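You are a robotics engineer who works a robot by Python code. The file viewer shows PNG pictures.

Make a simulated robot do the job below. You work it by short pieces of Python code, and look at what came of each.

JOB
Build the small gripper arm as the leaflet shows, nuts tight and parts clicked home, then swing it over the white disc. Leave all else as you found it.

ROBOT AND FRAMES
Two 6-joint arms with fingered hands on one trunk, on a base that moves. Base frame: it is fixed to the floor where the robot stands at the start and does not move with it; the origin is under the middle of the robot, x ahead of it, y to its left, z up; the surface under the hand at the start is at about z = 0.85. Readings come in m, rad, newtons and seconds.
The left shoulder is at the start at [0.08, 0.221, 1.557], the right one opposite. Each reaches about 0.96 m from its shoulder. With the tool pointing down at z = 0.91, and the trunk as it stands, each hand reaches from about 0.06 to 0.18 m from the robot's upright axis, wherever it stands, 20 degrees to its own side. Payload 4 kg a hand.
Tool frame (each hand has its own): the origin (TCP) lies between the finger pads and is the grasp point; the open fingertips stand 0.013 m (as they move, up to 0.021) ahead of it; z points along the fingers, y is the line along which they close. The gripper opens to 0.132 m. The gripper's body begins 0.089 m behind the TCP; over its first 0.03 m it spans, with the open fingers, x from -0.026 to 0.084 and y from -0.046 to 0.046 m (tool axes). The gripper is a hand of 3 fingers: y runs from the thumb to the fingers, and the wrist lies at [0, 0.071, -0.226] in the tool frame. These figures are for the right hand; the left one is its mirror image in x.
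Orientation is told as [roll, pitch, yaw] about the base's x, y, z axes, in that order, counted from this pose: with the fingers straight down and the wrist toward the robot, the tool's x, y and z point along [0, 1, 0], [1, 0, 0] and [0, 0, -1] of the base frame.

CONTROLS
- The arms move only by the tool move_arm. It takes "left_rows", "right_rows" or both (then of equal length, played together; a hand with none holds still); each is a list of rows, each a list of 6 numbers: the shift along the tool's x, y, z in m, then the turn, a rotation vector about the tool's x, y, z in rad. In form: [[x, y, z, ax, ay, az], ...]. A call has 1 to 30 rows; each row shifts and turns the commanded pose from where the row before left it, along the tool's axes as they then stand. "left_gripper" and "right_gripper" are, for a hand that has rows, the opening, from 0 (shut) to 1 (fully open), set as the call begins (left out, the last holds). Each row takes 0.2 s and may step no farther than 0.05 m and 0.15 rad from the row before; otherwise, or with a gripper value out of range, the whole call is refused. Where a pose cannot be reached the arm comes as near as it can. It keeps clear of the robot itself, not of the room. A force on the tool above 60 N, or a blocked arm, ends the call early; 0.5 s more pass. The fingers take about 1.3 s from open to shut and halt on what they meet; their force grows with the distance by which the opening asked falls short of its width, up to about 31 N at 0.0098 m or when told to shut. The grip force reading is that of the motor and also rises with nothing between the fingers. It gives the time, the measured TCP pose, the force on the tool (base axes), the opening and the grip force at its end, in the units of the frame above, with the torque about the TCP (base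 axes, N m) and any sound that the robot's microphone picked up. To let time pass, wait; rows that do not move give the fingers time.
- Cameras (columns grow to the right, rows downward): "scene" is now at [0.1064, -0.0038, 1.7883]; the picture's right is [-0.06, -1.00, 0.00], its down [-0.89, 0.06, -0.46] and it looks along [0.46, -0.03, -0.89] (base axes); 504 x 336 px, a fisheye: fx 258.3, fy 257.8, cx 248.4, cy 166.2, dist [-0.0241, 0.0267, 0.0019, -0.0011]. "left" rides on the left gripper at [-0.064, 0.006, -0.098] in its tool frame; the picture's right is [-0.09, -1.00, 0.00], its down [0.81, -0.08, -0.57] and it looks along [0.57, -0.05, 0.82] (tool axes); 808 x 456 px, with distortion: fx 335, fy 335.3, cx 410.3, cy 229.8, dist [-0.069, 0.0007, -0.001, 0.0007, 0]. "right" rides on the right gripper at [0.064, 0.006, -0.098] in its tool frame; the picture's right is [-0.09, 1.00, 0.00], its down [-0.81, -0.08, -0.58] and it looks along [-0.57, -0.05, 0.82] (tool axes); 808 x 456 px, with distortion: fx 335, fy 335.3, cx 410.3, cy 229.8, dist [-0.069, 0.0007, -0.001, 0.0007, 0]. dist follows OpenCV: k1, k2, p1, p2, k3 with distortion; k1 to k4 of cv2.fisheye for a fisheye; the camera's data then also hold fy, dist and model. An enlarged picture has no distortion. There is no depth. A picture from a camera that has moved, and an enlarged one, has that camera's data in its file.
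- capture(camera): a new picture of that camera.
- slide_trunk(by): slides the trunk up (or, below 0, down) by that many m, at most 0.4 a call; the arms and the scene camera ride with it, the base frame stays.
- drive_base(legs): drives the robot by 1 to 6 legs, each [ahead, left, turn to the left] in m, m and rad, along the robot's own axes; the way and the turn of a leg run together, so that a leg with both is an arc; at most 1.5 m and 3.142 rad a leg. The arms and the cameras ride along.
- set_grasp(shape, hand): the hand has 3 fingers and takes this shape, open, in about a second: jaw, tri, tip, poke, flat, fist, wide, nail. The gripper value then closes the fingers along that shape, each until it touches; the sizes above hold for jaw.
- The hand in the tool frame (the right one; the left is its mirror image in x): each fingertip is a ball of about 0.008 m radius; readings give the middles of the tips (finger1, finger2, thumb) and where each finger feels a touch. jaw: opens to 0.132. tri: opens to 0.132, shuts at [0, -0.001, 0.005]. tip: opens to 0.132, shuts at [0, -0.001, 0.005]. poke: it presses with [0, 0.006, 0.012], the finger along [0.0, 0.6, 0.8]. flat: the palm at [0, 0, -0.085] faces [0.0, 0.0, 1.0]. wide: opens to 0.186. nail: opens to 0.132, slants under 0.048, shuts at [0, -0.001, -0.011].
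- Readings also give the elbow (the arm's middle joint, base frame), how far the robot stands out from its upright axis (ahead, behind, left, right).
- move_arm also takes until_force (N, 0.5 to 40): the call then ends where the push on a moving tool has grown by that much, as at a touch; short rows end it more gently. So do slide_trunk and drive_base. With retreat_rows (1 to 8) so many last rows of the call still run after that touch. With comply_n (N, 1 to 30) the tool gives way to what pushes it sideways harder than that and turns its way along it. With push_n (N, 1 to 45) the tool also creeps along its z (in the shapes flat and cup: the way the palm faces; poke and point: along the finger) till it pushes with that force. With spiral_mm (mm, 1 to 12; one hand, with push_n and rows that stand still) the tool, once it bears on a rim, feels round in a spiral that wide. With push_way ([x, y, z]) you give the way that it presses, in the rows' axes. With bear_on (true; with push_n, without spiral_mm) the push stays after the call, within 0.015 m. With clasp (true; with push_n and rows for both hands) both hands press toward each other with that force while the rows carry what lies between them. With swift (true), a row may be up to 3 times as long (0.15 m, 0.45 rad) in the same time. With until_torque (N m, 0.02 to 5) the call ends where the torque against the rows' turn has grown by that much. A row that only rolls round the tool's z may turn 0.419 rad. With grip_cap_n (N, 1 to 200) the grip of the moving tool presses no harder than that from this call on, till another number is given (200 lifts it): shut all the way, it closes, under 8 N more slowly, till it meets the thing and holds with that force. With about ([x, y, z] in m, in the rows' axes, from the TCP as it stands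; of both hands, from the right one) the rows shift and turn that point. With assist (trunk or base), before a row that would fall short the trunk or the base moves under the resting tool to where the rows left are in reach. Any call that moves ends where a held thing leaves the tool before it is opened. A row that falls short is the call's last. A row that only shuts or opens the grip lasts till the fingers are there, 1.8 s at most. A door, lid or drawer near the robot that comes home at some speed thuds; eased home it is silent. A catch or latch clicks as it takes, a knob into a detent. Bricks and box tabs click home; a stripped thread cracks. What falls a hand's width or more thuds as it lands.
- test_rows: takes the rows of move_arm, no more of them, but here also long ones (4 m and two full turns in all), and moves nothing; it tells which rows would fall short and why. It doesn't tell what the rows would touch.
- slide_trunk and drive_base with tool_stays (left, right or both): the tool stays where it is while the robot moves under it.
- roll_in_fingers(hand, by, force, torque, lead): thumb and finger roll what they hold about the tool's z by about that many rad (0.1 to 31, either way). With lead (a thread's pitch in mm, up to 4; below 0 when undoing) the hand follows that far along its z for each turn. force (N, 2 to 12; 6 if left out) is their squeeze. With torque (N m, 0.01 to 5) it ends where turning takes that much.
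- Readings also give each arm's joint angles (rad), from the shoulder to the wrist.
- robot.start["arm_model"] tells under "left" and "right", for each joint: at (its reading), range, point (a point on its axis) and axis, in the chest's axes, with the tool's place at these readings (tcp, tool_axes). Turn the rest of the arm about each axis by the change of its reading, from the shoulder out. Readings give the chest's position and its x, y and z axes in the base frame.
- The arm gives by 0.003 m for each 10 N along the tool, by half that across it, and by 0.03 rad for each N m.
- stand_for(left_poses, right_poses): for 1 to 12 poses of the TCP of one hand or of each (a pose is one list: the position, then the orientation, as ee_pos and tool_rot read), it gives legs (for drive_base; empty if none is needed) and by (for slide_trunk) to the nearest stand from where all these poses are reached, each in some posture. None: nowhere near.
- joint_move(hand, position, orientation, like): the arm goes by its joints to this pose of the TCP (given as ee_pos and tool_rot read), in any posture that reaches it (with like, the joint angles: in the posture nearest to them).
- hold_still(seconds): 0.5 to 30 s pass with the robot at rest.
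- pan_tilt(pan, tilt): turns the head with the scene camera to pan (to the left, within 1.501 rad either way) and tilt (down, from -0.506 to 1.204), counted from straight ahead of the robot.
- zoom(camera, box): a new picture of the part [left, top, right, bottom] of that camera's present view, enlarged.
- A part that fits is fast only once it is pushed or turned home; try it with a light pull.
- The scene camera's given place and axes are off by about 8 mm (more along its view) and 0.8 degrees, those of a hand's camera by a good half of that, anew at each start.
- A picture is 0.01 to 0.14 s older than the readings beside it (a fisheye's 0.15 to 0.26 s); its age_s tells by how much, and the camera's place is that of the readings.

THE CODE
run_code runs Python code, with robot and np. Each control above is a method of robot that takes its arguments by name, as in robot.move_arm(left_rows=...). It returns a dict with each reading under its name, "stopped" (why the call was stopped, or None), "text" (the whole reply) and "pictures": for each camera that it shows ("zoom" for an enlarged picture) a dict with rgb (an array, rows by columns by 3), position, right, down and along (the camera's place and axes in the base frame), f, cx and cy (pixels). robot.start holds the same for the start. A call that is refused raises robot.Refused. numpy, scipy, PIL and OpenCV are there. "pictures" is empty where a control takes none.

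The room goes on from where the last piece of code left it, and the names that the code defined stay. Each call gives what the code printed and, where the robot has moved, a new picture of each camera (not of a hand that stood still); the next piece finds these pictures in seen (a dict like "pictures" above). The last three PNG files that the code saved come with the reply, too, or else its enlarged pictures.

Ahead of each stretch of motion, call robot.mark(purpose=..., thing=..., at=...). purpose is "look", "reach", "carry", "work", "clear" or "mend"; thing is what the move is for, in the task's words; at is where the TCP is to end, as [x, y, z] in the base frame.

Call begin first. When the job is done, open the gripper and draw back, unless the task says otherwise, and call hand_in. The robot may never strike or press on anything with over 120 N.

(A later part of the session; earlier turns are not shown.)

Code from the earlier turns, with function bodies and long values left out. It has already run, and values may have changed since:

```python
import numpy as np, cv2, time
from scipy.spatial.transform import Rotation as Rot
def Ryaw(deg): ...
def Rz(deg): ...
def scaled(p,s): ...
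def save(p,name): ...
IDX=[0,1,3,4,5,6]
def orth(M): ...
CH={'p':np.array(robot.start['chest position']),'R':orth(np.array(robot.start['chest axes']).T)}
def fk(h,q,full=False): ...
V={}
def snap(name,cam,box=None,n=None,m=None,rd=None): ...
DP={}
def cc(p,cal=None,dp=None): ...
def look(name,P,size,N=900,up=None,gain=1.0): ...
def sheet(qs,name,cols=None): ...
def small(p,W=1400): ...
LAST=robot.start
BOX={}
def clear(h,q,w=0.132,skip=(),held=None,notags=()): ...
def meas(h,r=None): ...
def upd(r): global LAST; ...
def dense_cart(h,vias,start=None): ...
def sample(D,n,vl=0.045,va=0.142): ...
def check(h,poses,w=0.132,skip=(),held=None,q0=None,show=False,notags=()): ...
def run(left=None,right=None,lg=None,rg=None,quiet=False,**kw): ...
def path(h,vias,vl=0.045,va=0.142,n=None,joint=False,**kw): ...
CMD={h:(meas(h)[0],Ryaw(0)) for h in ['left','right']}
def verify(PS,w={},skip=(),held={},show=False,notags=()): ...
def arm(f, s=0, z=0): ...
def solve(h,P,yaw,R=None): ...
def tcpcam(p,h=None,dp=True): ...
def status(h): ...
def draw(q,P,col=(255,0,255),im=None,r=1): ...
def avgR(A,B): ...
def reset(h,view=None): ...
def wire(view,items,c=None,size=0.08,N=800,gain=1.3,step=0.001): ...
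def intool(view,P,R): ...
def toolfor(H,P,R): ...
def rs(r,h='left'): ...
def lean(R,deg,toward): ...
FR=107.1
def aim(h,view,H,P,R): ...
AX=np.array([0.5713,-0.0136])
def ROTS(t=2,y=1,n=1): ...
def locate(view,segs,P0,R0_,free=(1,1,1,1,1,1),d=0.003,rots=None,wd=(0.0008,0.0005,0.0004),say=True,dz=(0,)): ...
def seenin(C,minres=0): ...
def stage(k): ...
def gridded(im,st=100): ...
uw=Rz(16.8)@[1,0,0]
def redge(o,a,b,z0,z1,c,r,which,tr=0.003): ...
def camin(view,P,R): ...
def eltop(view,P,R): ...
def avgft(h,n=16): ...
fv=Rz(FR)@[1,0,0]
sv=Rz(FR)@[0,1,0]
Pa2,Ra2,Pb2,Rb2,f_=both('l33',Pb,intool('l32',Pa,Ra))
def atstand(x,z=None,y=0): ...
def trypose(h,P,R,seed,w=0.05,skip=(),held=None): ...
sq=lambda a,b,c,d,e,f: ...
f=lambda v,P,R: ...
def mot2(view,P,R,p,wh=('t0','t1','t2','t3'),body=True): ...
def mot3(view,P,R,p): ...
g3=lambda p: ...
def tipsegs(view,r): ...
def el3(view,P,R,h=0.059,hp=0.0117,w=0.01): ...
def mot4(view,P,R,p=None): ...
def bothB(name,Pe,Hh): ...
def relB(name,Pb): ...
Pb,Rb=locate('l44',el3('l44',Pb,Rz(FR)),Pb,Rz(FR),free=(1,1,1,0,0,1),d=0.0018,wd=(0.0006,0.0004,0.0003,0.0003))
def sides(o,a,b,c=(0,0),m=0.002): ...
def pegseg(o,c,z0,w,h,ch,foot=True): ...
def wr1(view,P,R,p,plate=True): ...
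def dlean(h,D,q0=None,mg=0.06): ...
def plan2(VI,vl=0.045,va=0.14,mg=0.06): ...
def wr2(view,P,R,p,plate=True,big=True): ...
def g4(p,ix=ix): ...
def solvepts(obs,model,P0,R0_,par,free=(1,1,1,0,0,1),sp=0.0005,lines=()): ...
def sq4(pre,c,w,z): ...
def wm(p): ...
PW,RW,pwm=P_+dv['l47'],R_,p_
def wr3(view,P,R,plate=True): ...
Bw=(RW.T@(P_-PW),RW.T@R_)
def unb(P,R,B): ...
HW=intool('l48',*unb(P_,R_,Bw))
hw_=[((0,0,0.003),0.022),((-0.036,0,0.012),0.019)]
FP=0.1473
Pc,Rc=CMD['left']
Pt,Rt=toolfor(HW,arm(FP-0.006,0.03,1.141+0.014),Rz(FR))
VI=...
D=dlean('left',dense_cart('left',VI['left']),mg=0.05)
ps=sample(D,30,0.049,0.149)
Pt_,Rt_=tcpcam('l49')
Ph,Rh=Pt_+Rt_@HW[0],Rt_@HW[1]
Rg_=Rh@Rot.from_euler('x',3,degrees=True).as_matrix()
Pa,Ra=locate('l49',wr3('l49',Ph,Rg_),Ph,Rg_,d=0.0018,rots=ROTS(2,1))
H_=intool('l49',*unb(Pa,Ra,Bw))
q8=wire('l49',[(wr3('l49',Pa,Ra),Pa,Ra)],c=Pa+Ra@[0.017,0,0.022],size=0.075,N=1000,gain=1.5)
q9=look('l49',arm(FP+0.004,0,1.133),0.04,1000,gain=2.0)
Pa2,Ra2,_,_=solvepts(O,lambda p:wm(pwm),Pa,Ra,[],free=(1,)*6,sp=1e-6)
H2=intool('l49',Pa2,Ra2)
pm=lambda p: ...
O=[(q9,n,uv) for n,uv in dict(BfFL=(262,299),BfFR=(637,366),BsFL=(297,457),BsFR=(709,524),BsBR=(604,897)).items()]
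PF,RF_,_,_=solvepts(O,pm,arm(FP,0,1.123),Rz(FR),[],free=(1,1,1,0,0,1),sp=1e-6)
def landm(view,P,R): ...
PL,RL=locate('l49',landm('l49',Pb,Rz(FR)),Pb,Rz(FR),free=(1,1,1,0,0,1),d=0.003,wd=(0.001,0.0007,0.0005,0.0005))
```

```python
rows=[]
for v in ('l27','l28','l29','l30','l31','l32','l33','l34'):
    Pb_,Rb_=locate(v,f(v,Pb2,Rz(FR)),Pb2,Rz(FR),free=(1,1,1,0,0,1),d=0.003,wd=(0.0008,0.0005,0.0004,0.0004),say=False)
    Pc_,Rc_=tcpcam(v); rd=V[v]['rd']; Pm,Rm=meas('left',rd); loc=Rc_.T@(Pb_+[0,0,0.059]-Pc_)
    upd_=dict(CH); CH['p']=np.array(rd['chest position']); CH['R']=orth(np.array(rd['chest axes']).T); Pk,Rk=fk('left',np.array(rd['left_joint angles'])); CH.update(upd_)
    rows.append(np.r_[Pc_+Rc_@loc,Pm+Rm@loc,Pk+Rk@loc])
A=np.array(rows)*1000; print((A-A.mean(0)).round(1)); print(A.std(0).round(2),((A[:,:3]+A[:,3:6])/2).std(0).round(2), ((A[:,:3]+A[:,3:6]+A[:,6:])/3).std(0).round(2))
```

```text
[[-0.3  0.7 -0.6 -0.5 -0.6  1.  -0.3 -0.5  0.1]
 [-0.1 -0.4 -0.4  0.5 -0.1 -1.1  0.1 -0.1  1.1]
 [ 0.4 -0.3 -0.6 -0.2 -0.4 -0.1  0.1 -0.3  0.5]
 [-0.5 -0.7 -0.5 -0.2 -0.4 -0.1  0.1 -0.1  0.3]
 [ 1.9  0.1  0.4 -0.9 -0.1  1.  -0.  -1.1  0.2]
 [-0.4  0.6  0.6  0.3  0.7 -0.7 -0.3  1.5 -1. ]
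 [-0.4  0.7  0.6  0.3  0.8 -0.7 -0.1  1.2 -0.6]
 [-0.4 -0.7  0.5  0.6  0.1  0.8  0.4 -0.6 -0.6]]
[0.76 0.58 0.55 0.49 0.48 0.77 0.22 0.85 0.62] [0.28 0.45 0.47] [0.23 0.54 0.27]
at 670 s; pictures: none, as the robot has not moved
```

```python
def settle(v):
    DP.pop(v,None); h=V[v]['cam']; Pc_,Rc_=tcpcam(v); Pm,Rm=meas(h,V[v]['rd']); DP[v]=np.r_[0,0,0,(Pm-Pc_)/2]; return DP[v][3:]
o=cc('l49')['position']; d_=settle('l49'); o=o+d_; PF=PF+d_; PF=o+(PF-o)*(1.1255-o[2])/(PF[2]-o[2]); print('peg foot',(Rz(-FR)@(PF-np.r_[AX,0])*1000).round(2))
PL,RL=locate('l49',landm('l49',Pb,Rz(FR)),np.r_[PL[:2],1.1053],Rz(FR+0.15),free=(1,1,0,0,0,0),d=0.003,wd=(0.001,0.0007,0.0005,0.0005)); print('elbow',(Rz(-FR)@(PL-np.r_[AX,0])*1000).round(2))
HW=((H_[0]+H2[0])/2,avgR(H_[1],H2[1]))
Pc,Rc=aim('left','l49',HW,PF+[0,0,0.018+0.004],Rz(FR+0.2)); Pn=CMD['left'][0]
ps=path('left',[(np.r_[(Pc[:2]*0.8+Pn[:2]*0.2),Pn[2]-0.001],Rc),(Pc,Rc)],vl=0.009); verify({'left':ps},held={'left':hw_},skip=('table','m_fore2'))
r=run(left=ps,until_force=3)
snap('l50','left',box=[330,20,620,440],n=1,m=3); settle('l50')
def relW(v):
    Pt_,Rt_=tcpcam(v); d=Rz(-FR)@(Pt_+Rt_@HW[0]-(PF+[0,0,0.018])); print('socket minus peg top',(d*1000).round(2),Rot.from_matrix(Rz(-FR)@Rt_@HW[1]).as_rotvec(degrees=True).round(2)); return Pt_+Rt_@HW[0],Rt_@HW[1]
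Pa,Ra=relW('l50')
PL2,_=locate('l50',landm('l50',PL,RL),PL,RL,free=(1,1,0,0,0,0),d=0.0024,wd=(0.001,0.0007,0.0005,0.0005)); print('elbow',(Rz(-FR)@(PL2-np.r_[AX,0])*1000).round(2))
save(wire('l50',[(landm('l50',PL2,RL),PL2,RL),(wr3('l50',Pa,Ra),Pa,Ra)],c=Pa+Ra@[-0.02,0,0.02],size=0.13,N=1100),'a.png')
```

```text
peg foot [ 147.67    1.51 1125.5 ]
fit [ 0.5753 -0.0296  1.1053] rpy [  0.     0.   107.25] par [] rms mm 0.05
elbow [ -16.45    0.87 1105.3 ]
left 5 rows; joint margin 0.26, largest joint step 0.03 bad [] clearance (0.0491, 'm_fore', 'held', 0) end q [-0.28  0.21  2.07 -0.36 -1.66 -2.7 ]
arm to arm 0.2765 [(np.float64(0.0089), np.float64(0.0235))]
every row is in reach
t=671.5 stopped: None {'left_touch': [[-0.011, 0.0153, 0.0038], [0.0121, 0.0153, 0.0043], [0.0007, -0.0154, 0.0025]], 'right_touch': [[0.0107, 0.0082, 0.004], [-0.011, 0.0091, 0.004], [0.0002, -0.0106, 0.0025]], "left joints allow a turn about the tool's z of": [0.349, -0.698]}
  left [0.5277 0.127  1.1668] [   0.52   -0.52 -162.55] err mm [ 0.6 -0.1 -1. ] F [0.9, -0.5, -1.1] M [-0.02, 0.05, 0.0] w 0.0266 grip 30.8 q [-0.29  0.2   2.08 -0.36 -1.67 -2.7 ] chest z 1.5583
socket minus peg top [-0.64 -0.82  2.67] [-0.03  0.26  0.1 ]
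fit [ 0.5751 -0.0284  1.1053] rpy [  0.     0.   107.25] par [] rms mm 0.05
elbow [ -15.25    0.76 1105.3 ]
at 672 s; pictures: scene, left, a.png
```

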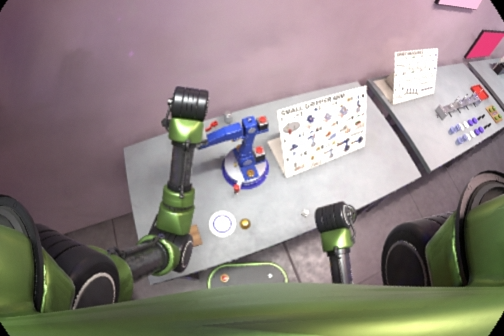

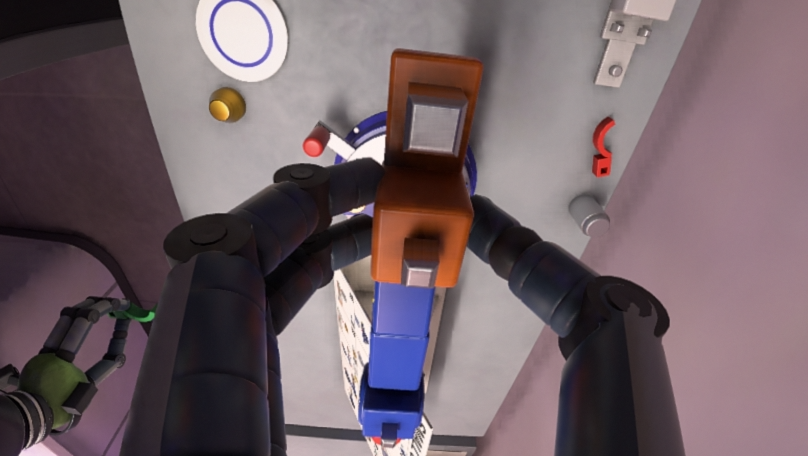

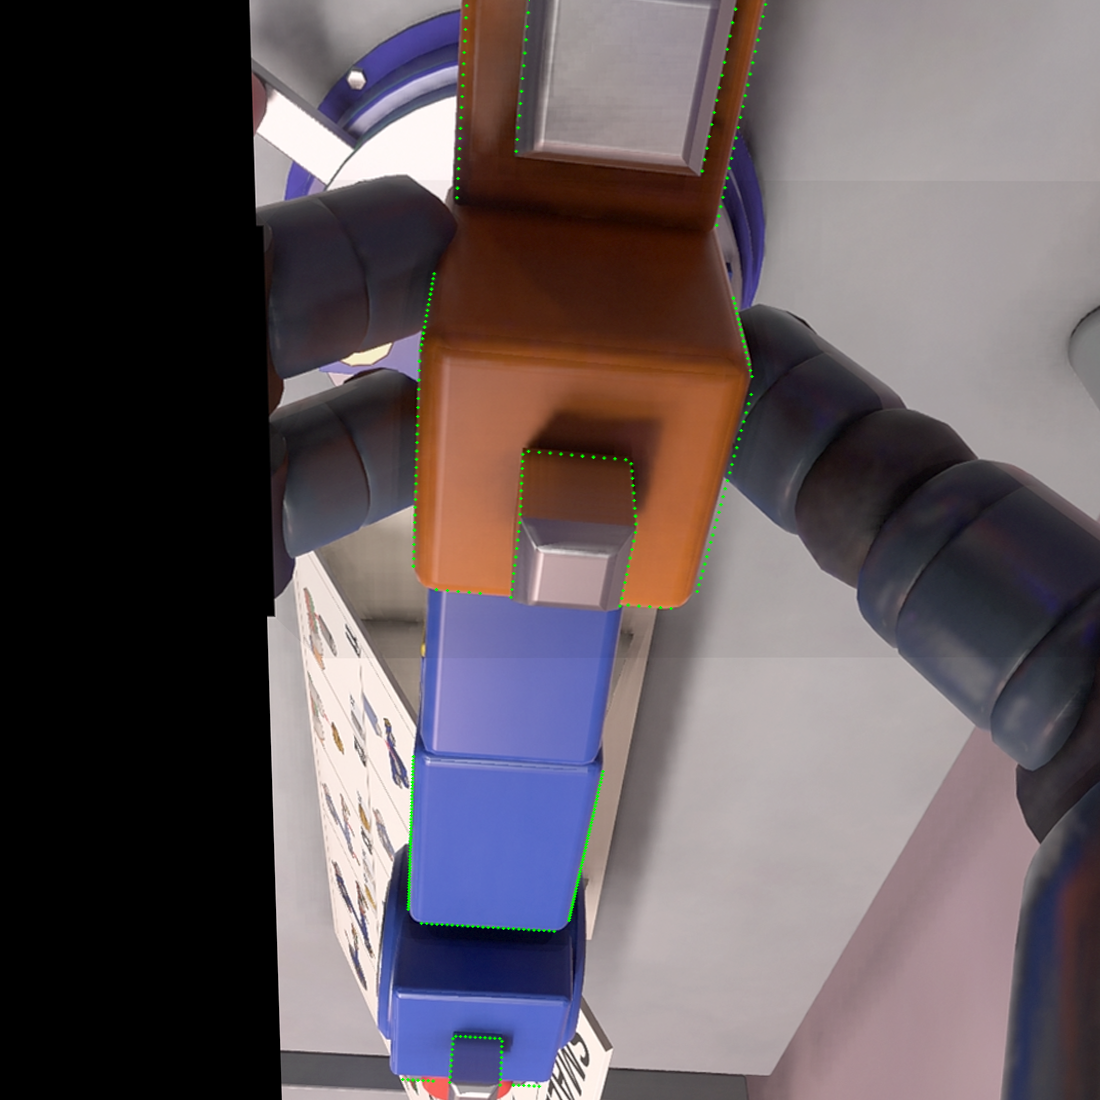

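```python
Pc,Rc=aim('left','l50',HW,PF+[0,0,0.018+0.0015],Rz(FR+0.2)); print((Pc-CMD['left'][0])*1000)
robot.mark(purpose='work',thing='orange wrist',at=[float(Pc[0]),float(Pc[1]),float(Pc[2]-0.0195)])
ps=[(Pc,Rc)]+[(Pc-[0,0,0.0012*k],Rc) for k in range(1,7)]+[(Pc-[0,0,0.0072+0.002*k],Rc) for k in range(1,4)]
r=run(left=ps,until_force=3); rs(r); print(Rz(-FR)@r['left_ft_force'])
snap('l51','left',box=[330,20,620,440],n=1,m=3); settle('l51'); Pa,Ra=relW('l51')
PL2,_=locate('l51',landm('l51',PL,RL),PL,RL,free=(1,1,0,0,0,0),d=0.0024,wd=(0.001,0.0007,0.0005,0.0005)); print('elbow',(Rz(-FR)@(PL2-np.r_[AX,0])*1000).round(2))
save(wire('l51',[(landm('l51',PL2,RL),PL2,RL),(wr3('l51',Pa,Ra),Pa,Ra)],c=Pa+Ra@[-0.02,0,0.02],size=0.13,N=900),'a.png')
```

```text
[-0.9356  0.2933 -1.1728]
t=674.0 stopped: None {'left_touch': [[-0.0112, 0.015, 0.0045], [0.0115, 0.0147, 0.0041], [-0.0001, -0.0146, 0.0039]], 'right_touch': [[0.0116, 0.008, 0.0033], [-0.0111, 0.0089, 0.0032], [-0.0005, -0.0097, 0.0031]], "left joints allow a turn about the tool's z of": [0.349, -0.873]}
  left [0.5274 0.127  1.1515] [   0.     -0.46 -162.38] err mm [ 1.2 -0.4 -1.9] F [1.1, -0.3, 0.3] M [-0.02, 0.01, 0.01] w 0.0266 grip 30.9 q [-0.29  0.18  2.06 -0.37 -1.63 -2.68] chest z 1.5583
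t 674.0 z [0.5274, 0.127, 1.1515] F [1.1, -0.3, 0.3] mean None M [-0.02, 0.01, 0.01] heard None 
[-0.6102 -0.9632  0.3   ]
socket minus peg top [ -0.42  -1.05 -11.44] [-0.2  -0.14  0.19]
fit [ 0.5758 -0.0291  1.1053] rpy [  0.     0.   107.25] par [] rms mm 0.03
elbow [ -16.18    0.26 1105.3 ]
at 674 s; pictures: scene, left, a.png
```

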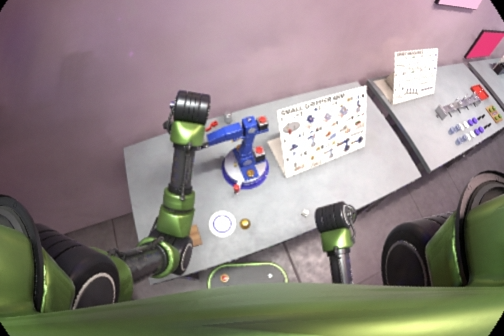

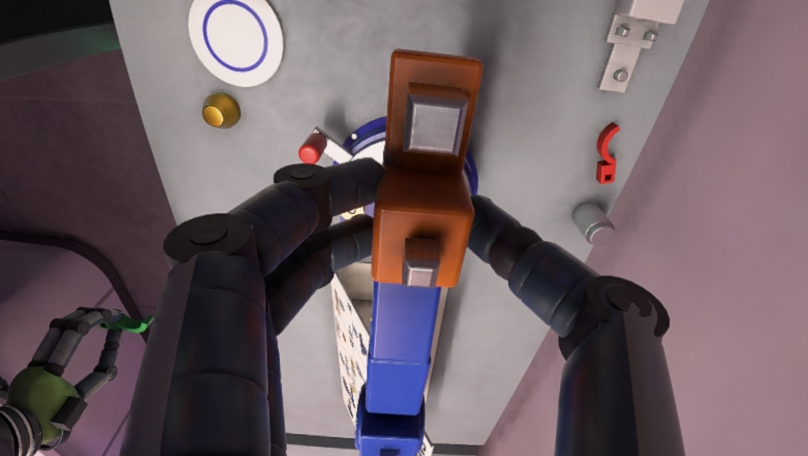

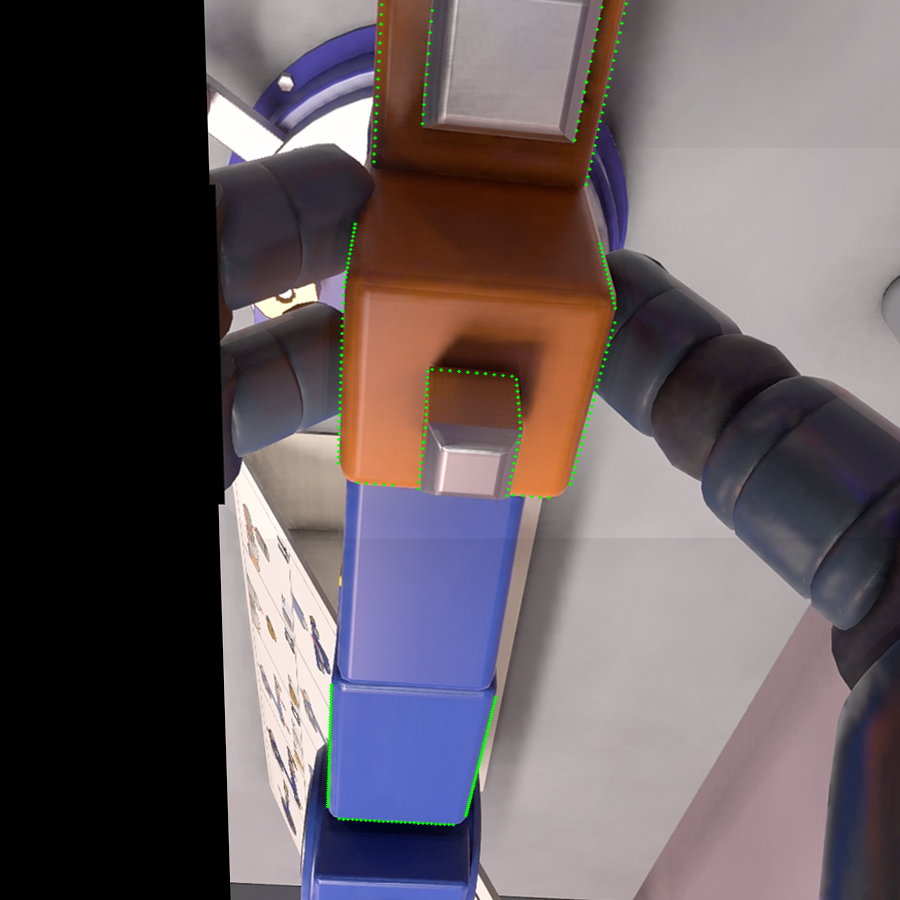

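```python
Pc,Rc=CMD['left']; Pn=Pc-sv*0.0003-fv*0.0002
ps=[(Pn-[0,0,0.0012*k],Rc) for k in range(1,12)]
r=run(left=ps,until_force=7); rs(r); print(Rz(-FR)@r['left_ft_force'])
snap('l52','left',box=[330,20,620,440],n=1,m=3); settle('l52'); Pa,Ra=relW('l52')
```

```text
t=676.5 stopped: stopped in row 10 (left hand): the force on the tool changed by as much as was asked; the commanded pose now lies on the row's line, as far along as the tool got {'left_touch': [[-0.011, 0.0157, 0.0037], [0.0121, 0.0148, 0.0043], [0.0003, -0.015, 0.0032]], 'right_touch': [[0.0108, 0.0071, 0.0039], [-0.0105, 0.009, 0.0042], [0.0, -0.0097, 0.0022]], "left joints allow a turn about the tool's z of": [0.349, -0.873], 'heard': 'snap', 'stopped in row 10 (left hand)': "the force on the tool changed by as much as was asked; the commanded pose now lies on the row's line, as far along as the tool got"}
  left [0.527  0.1271 1.147 ] [   0.     -0.46 -162.38] err mm [ 0.5 -0.2  6.8] F [-0.3, -1.9, 1.8] M [0.0, 0.02, 0.03] w 0.0269 grip 30.9 q [-0.29  0.17  2.05 -0.37 -1.62 -2.68] chest z 1.5582
t 676.5 z [0.527, 0.1271, 1.147] F [-0.3, -1.9, 1.8] mean None M [0.0, 0.02, 0.03] heard snap stopped in row 10 (left hand): the force on the tool changed
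[-1.7278  0.8454  1.8   ]
socket minus peg top [  0.35  -0.95 -16.62] [-0.09 -0.26  0.2 ]
at 676 s; pictures: scene, left, 1211_zoom.png, 1212_zoom.png, 1213_zoom.png
```

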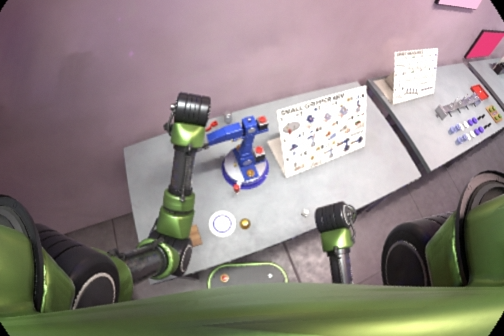

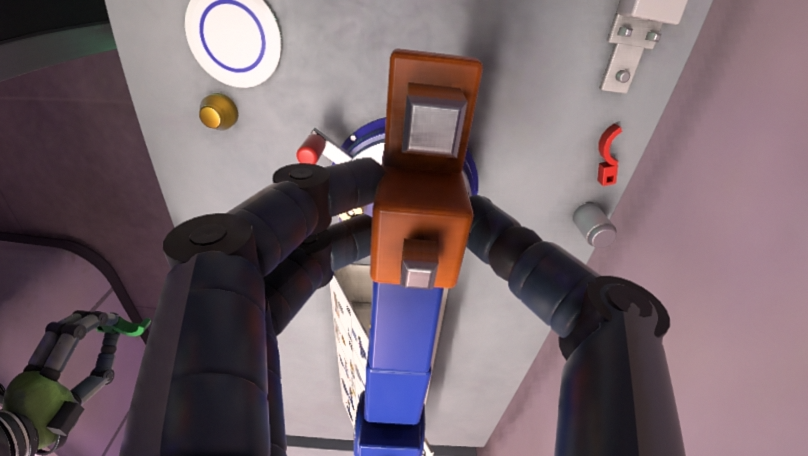

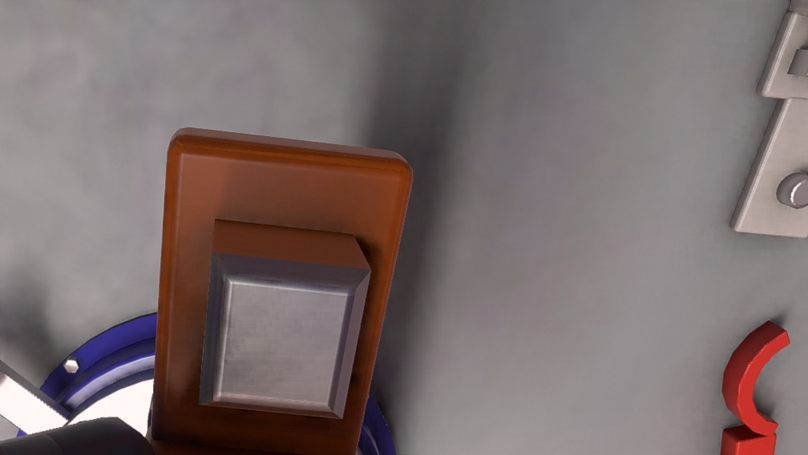

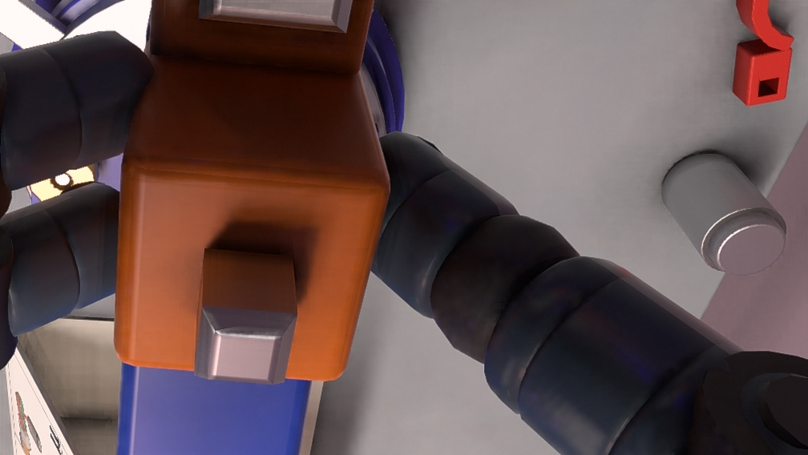

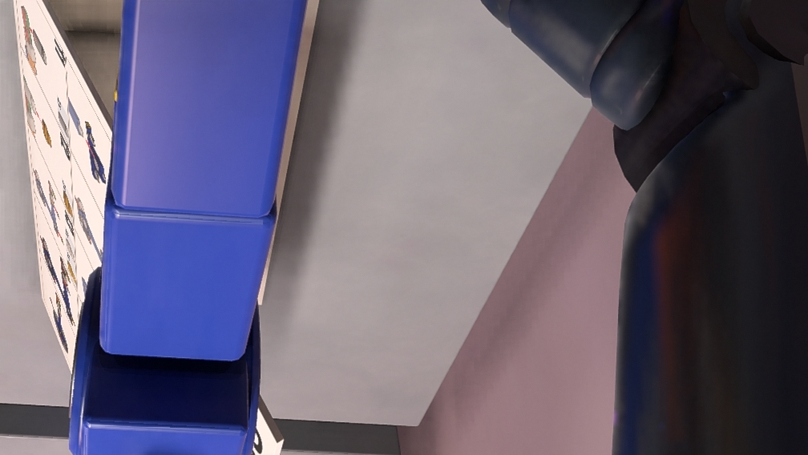

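```python
reset('left','l52'); Pc,Rc=CMD['left']
ps=[(Pc+[0,0,0.001*k],Rc) for k in range(1,4)]; ps+=[ps[-1]]*3
r=run(left=ps); rs(r)
WP,WR=Pa.copy(),Rz(FR+0.2)
C=np.array([0.725,0.255,0.865]); print(seenin(C))
sheet([look(v,C,0.14,600) for _,v in seenin(C)[:9]],'a.png',3)
```

```text
t=677.7 stopped: None {'left_mean force': [-0.52, -2.88, -3.51], 'left_touch': [[-0.0114, 0.0149, 0.0043], [0.0124, 0.0148, 0.0046], [-0.0003, -0.0153, 0.0032]], 'right_mean force': [-0.04, -0.02, 0.05], 'right_touch': [[0.0121, 0.0078, 0.0038], [-0.0116, 0.009, 0.0032], [-0.0005, -0.0095, 0.0031]], "left joints allow a turn about the tool's z of": [0.349, -0.873]}
  left [0.5266 0.126  1.1484] [   0.     -0.57 -162.38] err mm [-0.4 -1.7 -1.3] F [-0.8, -3.0, -3.9] M [-0.04, 0.0, 0.0] w 0.0268 grip 30.5 q [-0.29  0.18  2.05 -0.37 -1.62 -2.68] chest z 1.5583
t 677.7 z [0.5266, 0.126, 1.1484] F [-0.8, -3.0, -3.9] mean [-0.52, -2.88, -3.51] M [-0.04, 0.0, 0.0] heard None 
[(0.198, 'l0'), (0.272, 'r16'), (0.278, 'l23'), (0.483, 'l35'), (0.592, 'r2'), (0.597, 'r1'), (0.617, 's1'), (0.619, 's8'), (0.654, 's3'), (0.674, 's0'), (0.688, 's7'), (0.815, 's5'), (0.817, 's4'), (0.819, 's6'), (1.186, 't2')]
at 678 s; pictures: scene, a.png
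```

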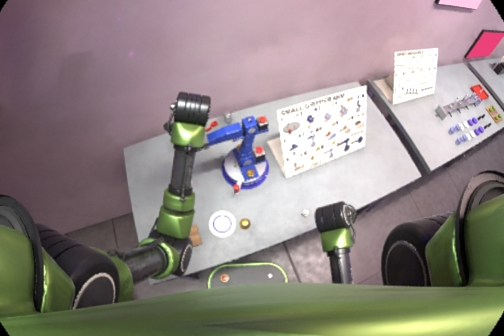

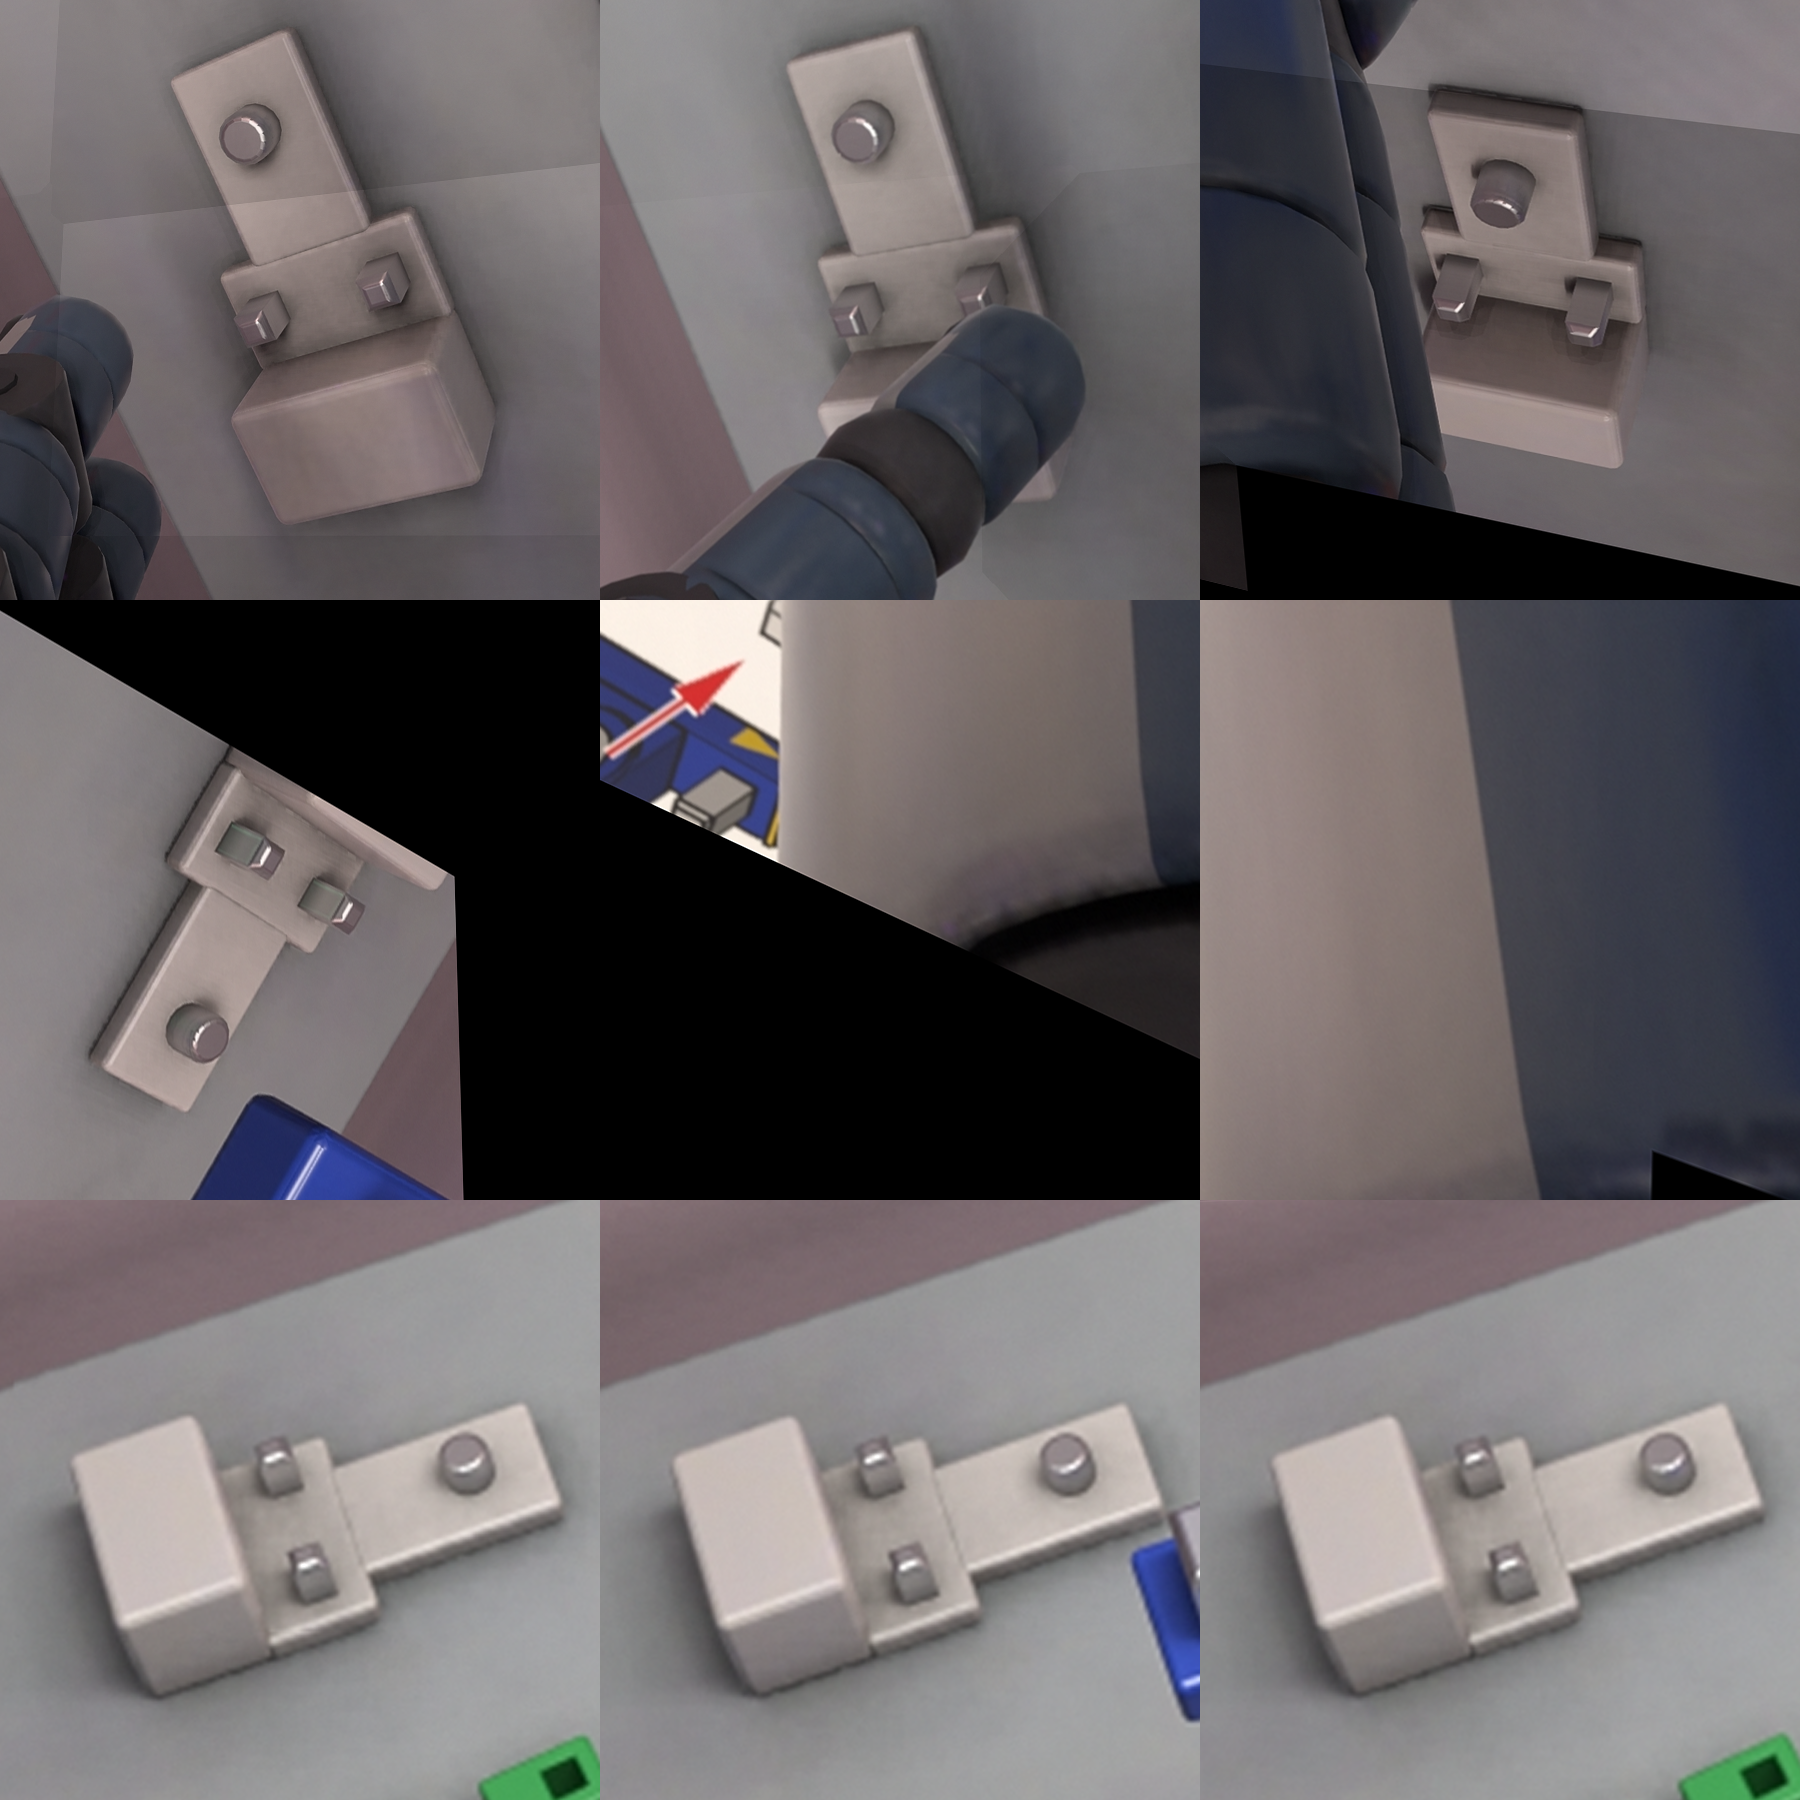

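```python
stage(6)
Gb=np.array([0.717,0.283,0.868]); Gp=arm(0.184,0,1.156)
sL18=sq(0.0,0.6,0.6,0.2,-1.7,0.3); sL197=sq(-0.3,0.1,2.2,-0.3,-1.6,-2.7); sR197=sq(-0.9,0.3,1.7,-0.6,-1.5,-2.2)
def tool_test(h,P,R,x):
    return None
for x in (0.07,0.09,0.11,0.13,0.15,0.17,0.19):
    print('x',x)
    for z in (1.56,1.52,1.48,1.44,1.40):
        atstand(x,z); t=trypose('left',Gb,Ryaw(18),sL18,w=0.07,skip=('body',))
        if t[1] and t[0][2]>0.45: print('   pick z',z,t); break
    for z in (1.52,1.56,1.585):
        atstand(x,z); print('   z',z,'place',trypose('left',Gp+[0,0,0.03],Ryaw(197),sL197,skip=('m_wr','m_wrq'))[:3],'green',trypose('right',arm(0.223,-0.0155,1.18),Ryaw(197),sR197,w=0.02)[:3])
upd(LAST)
```

```text
x 0.07
   pick z 1.4 (array([ 0.13,  0.9 ,  0.46,  0.14, -2.06,  0.21]), True, -0.05, (-0.0239, 'wall', 'wrist'))
   z 1.52 place (array([-0.26,  0.13,  2.39, -0.36, -1.89, -2.81]), True, 0.12) green (array([-0.92,  0.52,  1.74, -0.38, -1.66, -2.68]), True, 0.32)
   z 1.56 place (array([-0.26,  0.04,  2.34, -0.35, -1.76, -2.76]), True, 0.22) green (array([-0.92,  0.47,  1.7 , -0.38, -1.57, -2.64]), True, 0.36)
   z 1.585 place (array([-0.26, -0.  ,  2.31, -0.35, -1.68, -2.74]), True, 0.26) green (array([-0.92,  0.44,  1.67, -0.38, -1.52, -2.62]), True, 0.38)
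x 0.09
   pick z 1.4 (array([ 0.13,  0.77,  0.73,  0.14, -2.18,  0.22]), True, -0.17, (-0.0239, 'wall', 'wrist'))
   z 1.52 place (array([-0.28,  0.09,  2.45, -0.38, -1.91, -2.81]), True, 0.1) green (array([-0.95,  0.5 ,  1.79, -0.4 , -1.69, -2.66]), True, 0.32)
   z 1.56 place (array([-0.28, -0.  ,  2.4 , -0.36, -1.77, -2.76]), True, 0.17) green (array([-0.95,  0.44,  1.75, -0.4 , -1.6 , -2.63]), True, 0.38)
   z 1.585 place (array([-0.28, -0.05,  2.36, -0.36, -1.69, -2.73]), True, 0.21) green (array([-0.95,  0.41,  1.71, -0.4 , -1.54, -2.6 ]), True, 0.4)
x 0.11
   pick z 1.44 (array([ 0.14,  0.71,  0.71,  0.13, -2.11,  0.21]), True, -0.1, (-0.0239, 'wall', 'wrist'))
   z 1.52 place (array([-0.3 ,  0.05,  2.5 , -0.39, -1.92, -2.8 ]), True, 0.06) green (array([-0.98,  0.47,  1.83, -0.42, -1.72, -2.65]), True, 0.29)
   z 1.56 place (array([-0.3 , -0.05,  2.45, -0.37, -1.78, -2.75]), True, 0.11) green (array([-0.98,  0.42,  1.79, -0.42, -1.63, -2.61]), True, 0.38)
   z 1.585 place (array([-0.3 , -0.1 ,  2.41, -0.37, -1.7 , -2.71]), True, 0.15) green (array([-0.98,  0.38,  1.76, -0.42, -1.57, -2.58]), True, 0.42)
x 0.13
   pick z 1.48 (array([ 0.14,  0.67,  0.66,  0.12, -2.02,  0.19]), True, -0.02, (-0.0239, 'wall', 'wrist'))
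   z 1.52 place (array([-0.32,  0.01,  2.56, -0.41, -1.93, -2.8 ]), True, 0.01) green (array([-1.02,  0.45,  1.87, -0.44, -1.74, -2.63]), True, 0.26)
   z 1.56 place (array([-0.32, -0.1 ,  2.5 , -0.39, -1.79, -2.73]), True, 0.06) green (array([-1.02,  0.39,  1.83, -0.44, -1.65, -2.59]), True, 0.36)
   z 1.585 place (array([-0.32, -0.15,  2.46, -0.38, -1.7 , -2.7 ]), True, 0.1) green (array([-1.02,  0.36,  1.8 , -0.44, -1.59, -2.56]), True, 0.41)
x 0.15
   pick z 1.52 (array([ 0.15,  0.65,  0.57,  0.12, -1.91,  0.17]), True, 0.1, (-0.0239, 'wall', 'wrist'))
   z 1.52 place (array([-0.34, -0.04,  2.61, -0.42, -1.95, -2.79]), True, -0.04) green (array([-1.05,  0.43,  1.91, -0.47, -1.77, -2.61]), True, 0.24)
   z 1.56 place (array([-0.34, -0.15,  2.55, -0.4 , -1.79, -2.71]), True, 0.01) green (array([-1.05,  0.37,  1.87, -0.46, -1.68, -2.57]), True, 0.33)
   z 1.585 place (array([-0.35, -0.21,  2.51, -0.4 , -1.7 , -2.68]), True, 0.06) green (array([-1.05,  0.33,  1.83, -0.46, -1.62, -2.54]), True, 0.39)
x 0.17
   pick z 1.52 (array([ 0.15,  0.54,  0.76,  0.12, -2.  ,  0.17]), True, 0.01, (-0.0239, 'wall', 'wrist'))
   z 1.52 place (array([-0.38, -0.09,  2.66, -0.44, -1.96, -2.77]), True, -0.09) green (array([-1.09,  0.41,  1.94, -0.49, -1.79, -2.6 ]), True, 0.21)
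   z 1.56 place (array([-0.38, -0.2 ,  2.6 , -0.42, -1.8 , -2.69]), True, -0.03) green (array([-1.09,  0.35,  1.9 , -0.48, -1.7 , -2.55]), True, 0.31)
   z 1.585 place (array([-0.38, -0.26,  2.56, -0.41, -1.7 , -2.65]), True, 0.01) green (array([-1.09,  0.31,  1.87, -0.48, -1.64, -2.52]), True, 0.36)
x 0.19
   pick z 1.56 (array([ 0.16,  0.54,  0.64,  0.11, -1.87,  0.15]), True, 0.13, (-0.0239, 'wall', 'wrist'))
   z 1.52 place (array([-0.41, -0.14,  2.71, -0.47, -1.96, -2.75]), True, -0.14) green (array([-1.13,  0.39,  1.97, -0.51, -1.82, -2.58]), True, 0.19)
   z 1.56 place (array([-0.41, -0.26,  2.65, -0.44, -1.8 , -2.67]), True, -0.08) green (array([-1.13,  0.33,  1.93, -0.5 , -1.73, -2.52]), True, 0.28)
   z 1.585 place (array([-0.41, -0.32,  2.6 , -0.43, -1.7 , -2.62]), True, -0.03) green (array([-1.13,  0.29,  1.9 , -0.5 , -1.67, -2.49]), True, 0.34)
at 678 s; pictures: none, as the robot has not moved
```

```python
p=robot.capture(camera='scene')['pictures']['scene']; p['cam']='scene'; p['name']=None; p=cc(p); im=scaled(p,3)
vw=Rz(16.8)@[0,1,0]; I=im['rgb'].copy()
for u,z,col in ((0.8385,0.85,(0,255,0)),(0.87,0.0,(255,255,0)),(0.84,0.0,(0,255,255)),(0.90,0.0,(255,0,0))):
    I=draw(im,[uw*u+vw*t+[0,0,z] for t in np.arange(-1.5,2.5,0.04)],col,I,2)
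save(I,'a.png')
```

```text
at 678 s; pictures: a.png
```

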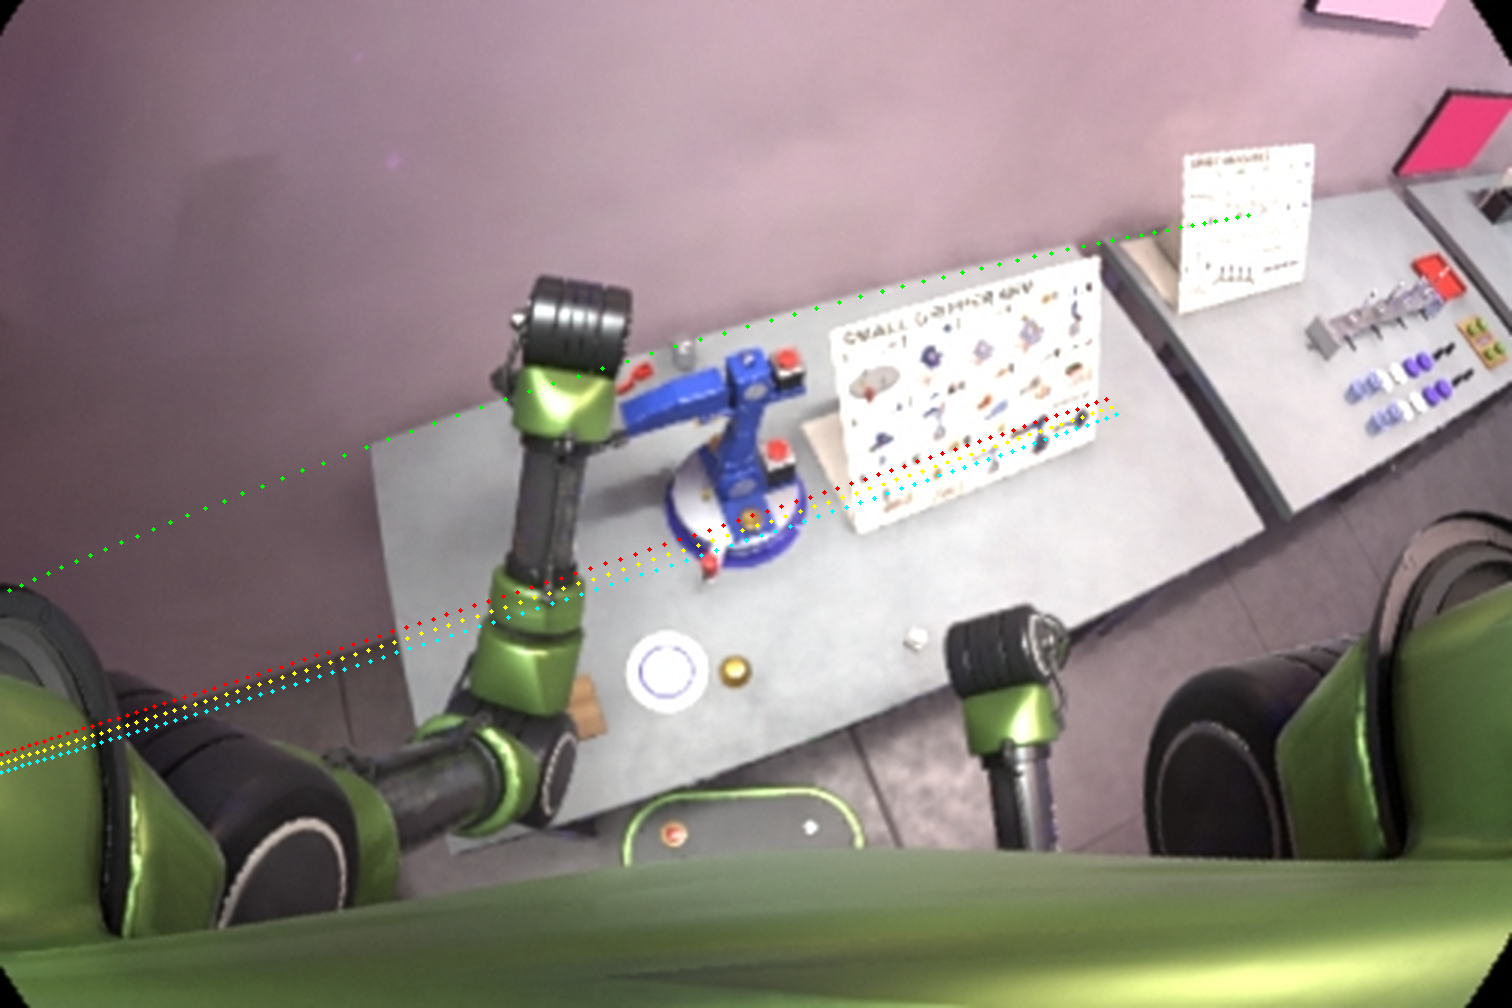

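```python
def search(h,P,yaws,leans,xs,w,skip,zs=np.arange(1.585,1.38,-0.025),tow=(197,),top=6,hov=0.04,y0=0):
    out=[]
    for x in xs:
        for y in yaws:
            for ln in leans:
                for tw in (tow if ln else tow[:1]):
                    R=lean(Ryaw(y),ln,tw)
                    for z in zs:
                        atstand(x,z,y0); q,m=solve(h,P,y,R)
                        if m>0.04:
                            c=clear(h,q,w,('table',)+tuple(skip)); out.append((c[0],h[0],'x',x,'z',round(float(z),3),'yaw',y,'lean',ln,tw,c[1],c[2],round(float(m),2),q[IDX].round(2))); break
    upd(LAST); out.sort(key=lambda t:-t[0])
    for o in out[:top]: print(o)
    return out
stage(6); t0=time.time()
o1=search('left',[0.717,0.283,0.871],[18],[8,11,14],[0.06,0.08,0.10,0.12],0.07,('body',),top=12)
stage(7)
cr=np.array([0.802,0.113,0.864])+Rz(125)@[0.042,0.0155+0.0-0.0155+0.008,0]; print(cr)
BOX.pop('body')
for h in ('left','right'):
    print('red',h); o2=search(h,cr,[185,200,215,230,245],[0,8,14],[0.19,0.23],0.025,('red',),tow=(17,107,-73),top=5)
print(time.time()-t0)
```

```text
(0.0328, 'l', 'x', 0.06, 'z', 1.485, 'yaw', 18, 'lean', 14, 197, 'wall', 'wrist', 0.17, array([ 0.11,  0.73,  0.57,  0.1 , -1.75,  0.2 ]))
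(0.0328, 'l', 'x', 0.08, 'z', 1.51, 'yaw', 18, 'lean', 14, 197, 'wall', 'wrist', 0.21, array([ 0.11,  0.67,  0.61,  0.09, -1.73,  0.19]))
(0.0328, 'l', 'x', 0.1, 'z', 1.535, 'yaw', 18, 'lean', 14, 197, 'wall', 'wrist', 0.23, array([ 0.12,  0.62,  0.63,  0.09, -1.69,  0.19]))
(0.0328, 'l', 'x', 0.12, 'z', 1.56, 'yaw', 18, 'lean', 14, 197, 'wall', 'wrist', 0.23, array([ 0.12,  0.57,  0.63,  0.09, -1.65,  0.18]))
(0.0205, 'l', 'x', 0.06, 'z', 1.46, 'yaw', 18, 'lean', 11, 197, 'wall', 'wrist', 0.15, array([ 0.11,  0.76,  0.6 ,  0.1 , -1.85,  0.2 ]))
(0.0205, 'l', 'x', 0.08, 'z', 1.485, 'yaw', 18, 'lean', 11, 197, 'wall', 'wrist', 0.17, array([ 0.12,  0.69,  0.65,  0.1 , -1.84,  0.2 ]))
(0.0205, 'l', 'x', 0.1, 'z', 1.535, 'yaw', 18, 'lean', 11, 197, 'wall', 'wrist', 0.05, array([ 0.12,  0.71,  0.45,  0.1 , -1.66,  0.18]))
(0.0205, 'l', 'x', 0.12, 'z', 1.56, 'yaw', 18, 'lean', 11, 197, 'wall', 'wrist', 0.06, array([ 0.13,  0.66,  0.46,  0.09, -1.62,  0.17]))
(0.0082, 'l', 'x', 0.06, 'z', 1.435, 'yaw', 18, 'lean', 8, 197, 'wall', 'wrist', 0.06, array([ 0.12,  0.79,  0.61,  0.12, -1.95,  0.21]))
(0.0082, 'l', 'x', 0.08, 'z', 1.485, 'yaw', 18, 'lean', 8, 197, 'wall', 'wrist', 0.08, array([ 0.12,  0.78,  0.48,  0.11, -1.81,  0.19]))
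(0.0082, 'l', 'x', 0.1, 'z', 1.51, 'yaw', 18, 'lean', 8, 197, 'wall', 'wrist', 0.13, array([ 0.12,  0.71,  0.53,  0.11, -1.79,  0.18]))
(0.0082, 'l', 'x', 0.12, 'z', 1.535, 'yaw', 18, 'lean', 8, 197, 'wall', 'wrist', 0.15, array([ 0.13,  0.65,  0.55,  0.1 , -1.76,  0.17]))
[0.7714 0.1428 0.864 ]
red left
(0.0185, 'l', 'x', 0.19, 'z', 1.585, 'yaw', 215, 'lean', 14, 17, 'wall', 'palm', 0.19, array([-0.2 ,  0.53,  0.59, -0.49, -0.9 , -2.09]))
(0.0185, 'l', 'x', 0.23, 'z', 1.585, 'yaw', 245, 'lean', 14, 17, 'wall', 'palm', 0.21, array([-0.26,  0.51,  0.61, -0.59, -1.25, -1.59]))
(0.0183, 'l', 'x', 0.23, 'z', 1.585, 'yaw', 245, 'lean', 14, -73, 'can', 'finger', 0.1, array([-0.41,  0.52,  0.5 , -0.92, -1.32, -1.28]))
(0.0129, 'l', 'x', 0.19, 'z', 1.585, 'yaw', 230, 'lean', 8, 17, 'm_body', 'fore', 0.22, array([-0.25,  0.51,  0.62, -0.66, -1.02, -1.73]))
(0.0112, 'l', 'x', 0.23, 'z', 1.585, 'yaw', 230, 'lean', 14, 17, 'm_body', 'fore', 0.38, array([-0.24,  0.41,  0.78, -0.55, -1.13, -1.85]))
red right
(0.0041, 'r', 'x', 0.23, 'z', 1.535, 'yaw', 185, 'lean', 8, 17, 'm_el', 'fore', 0.11, array([-0.71,  0.66,  0.51, -0.49, -0.78, -2.25]))
(0.0038, 'r', 'x', 0.23, 'z', 1.51, 'yaw', 185, 'lean', 14, 17, 'm_el', 'fore', 0.07, array([-0.69,  0.73,  0.47, -0.38, -0.88, -2.36]))
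(-0.0001, 'r', 'x', 0.23, 'z', 1.56, 'yaw', 200, 'lean', 8, 107, 'm_fore', 'fore', 0.06, array([-0.75,  0.63,  0.46, -0.69, -0.58, -2.3 ]))
(-0.0058, 'r', 'x', 0.23, 'z', 1.56, 'yaw', 185, 'lean', 0, 17, 'm_fore', 'fore', 0.14, array([-0.73,  0.59,  0.54, -0.68, -0.66, -2.05]))
(-0.0058, 'r', 'x', 0.23, 'z', 1.535, 'yaw', 245, 'lean', 8, 17, 'm_elq', 'fore', 0.11, array([-0.58,  0.66,  0.51,  0.57, -0.76,  2.29]))
16.217176914215088
at 678 s; pictures: none, as the robot has not moved
```

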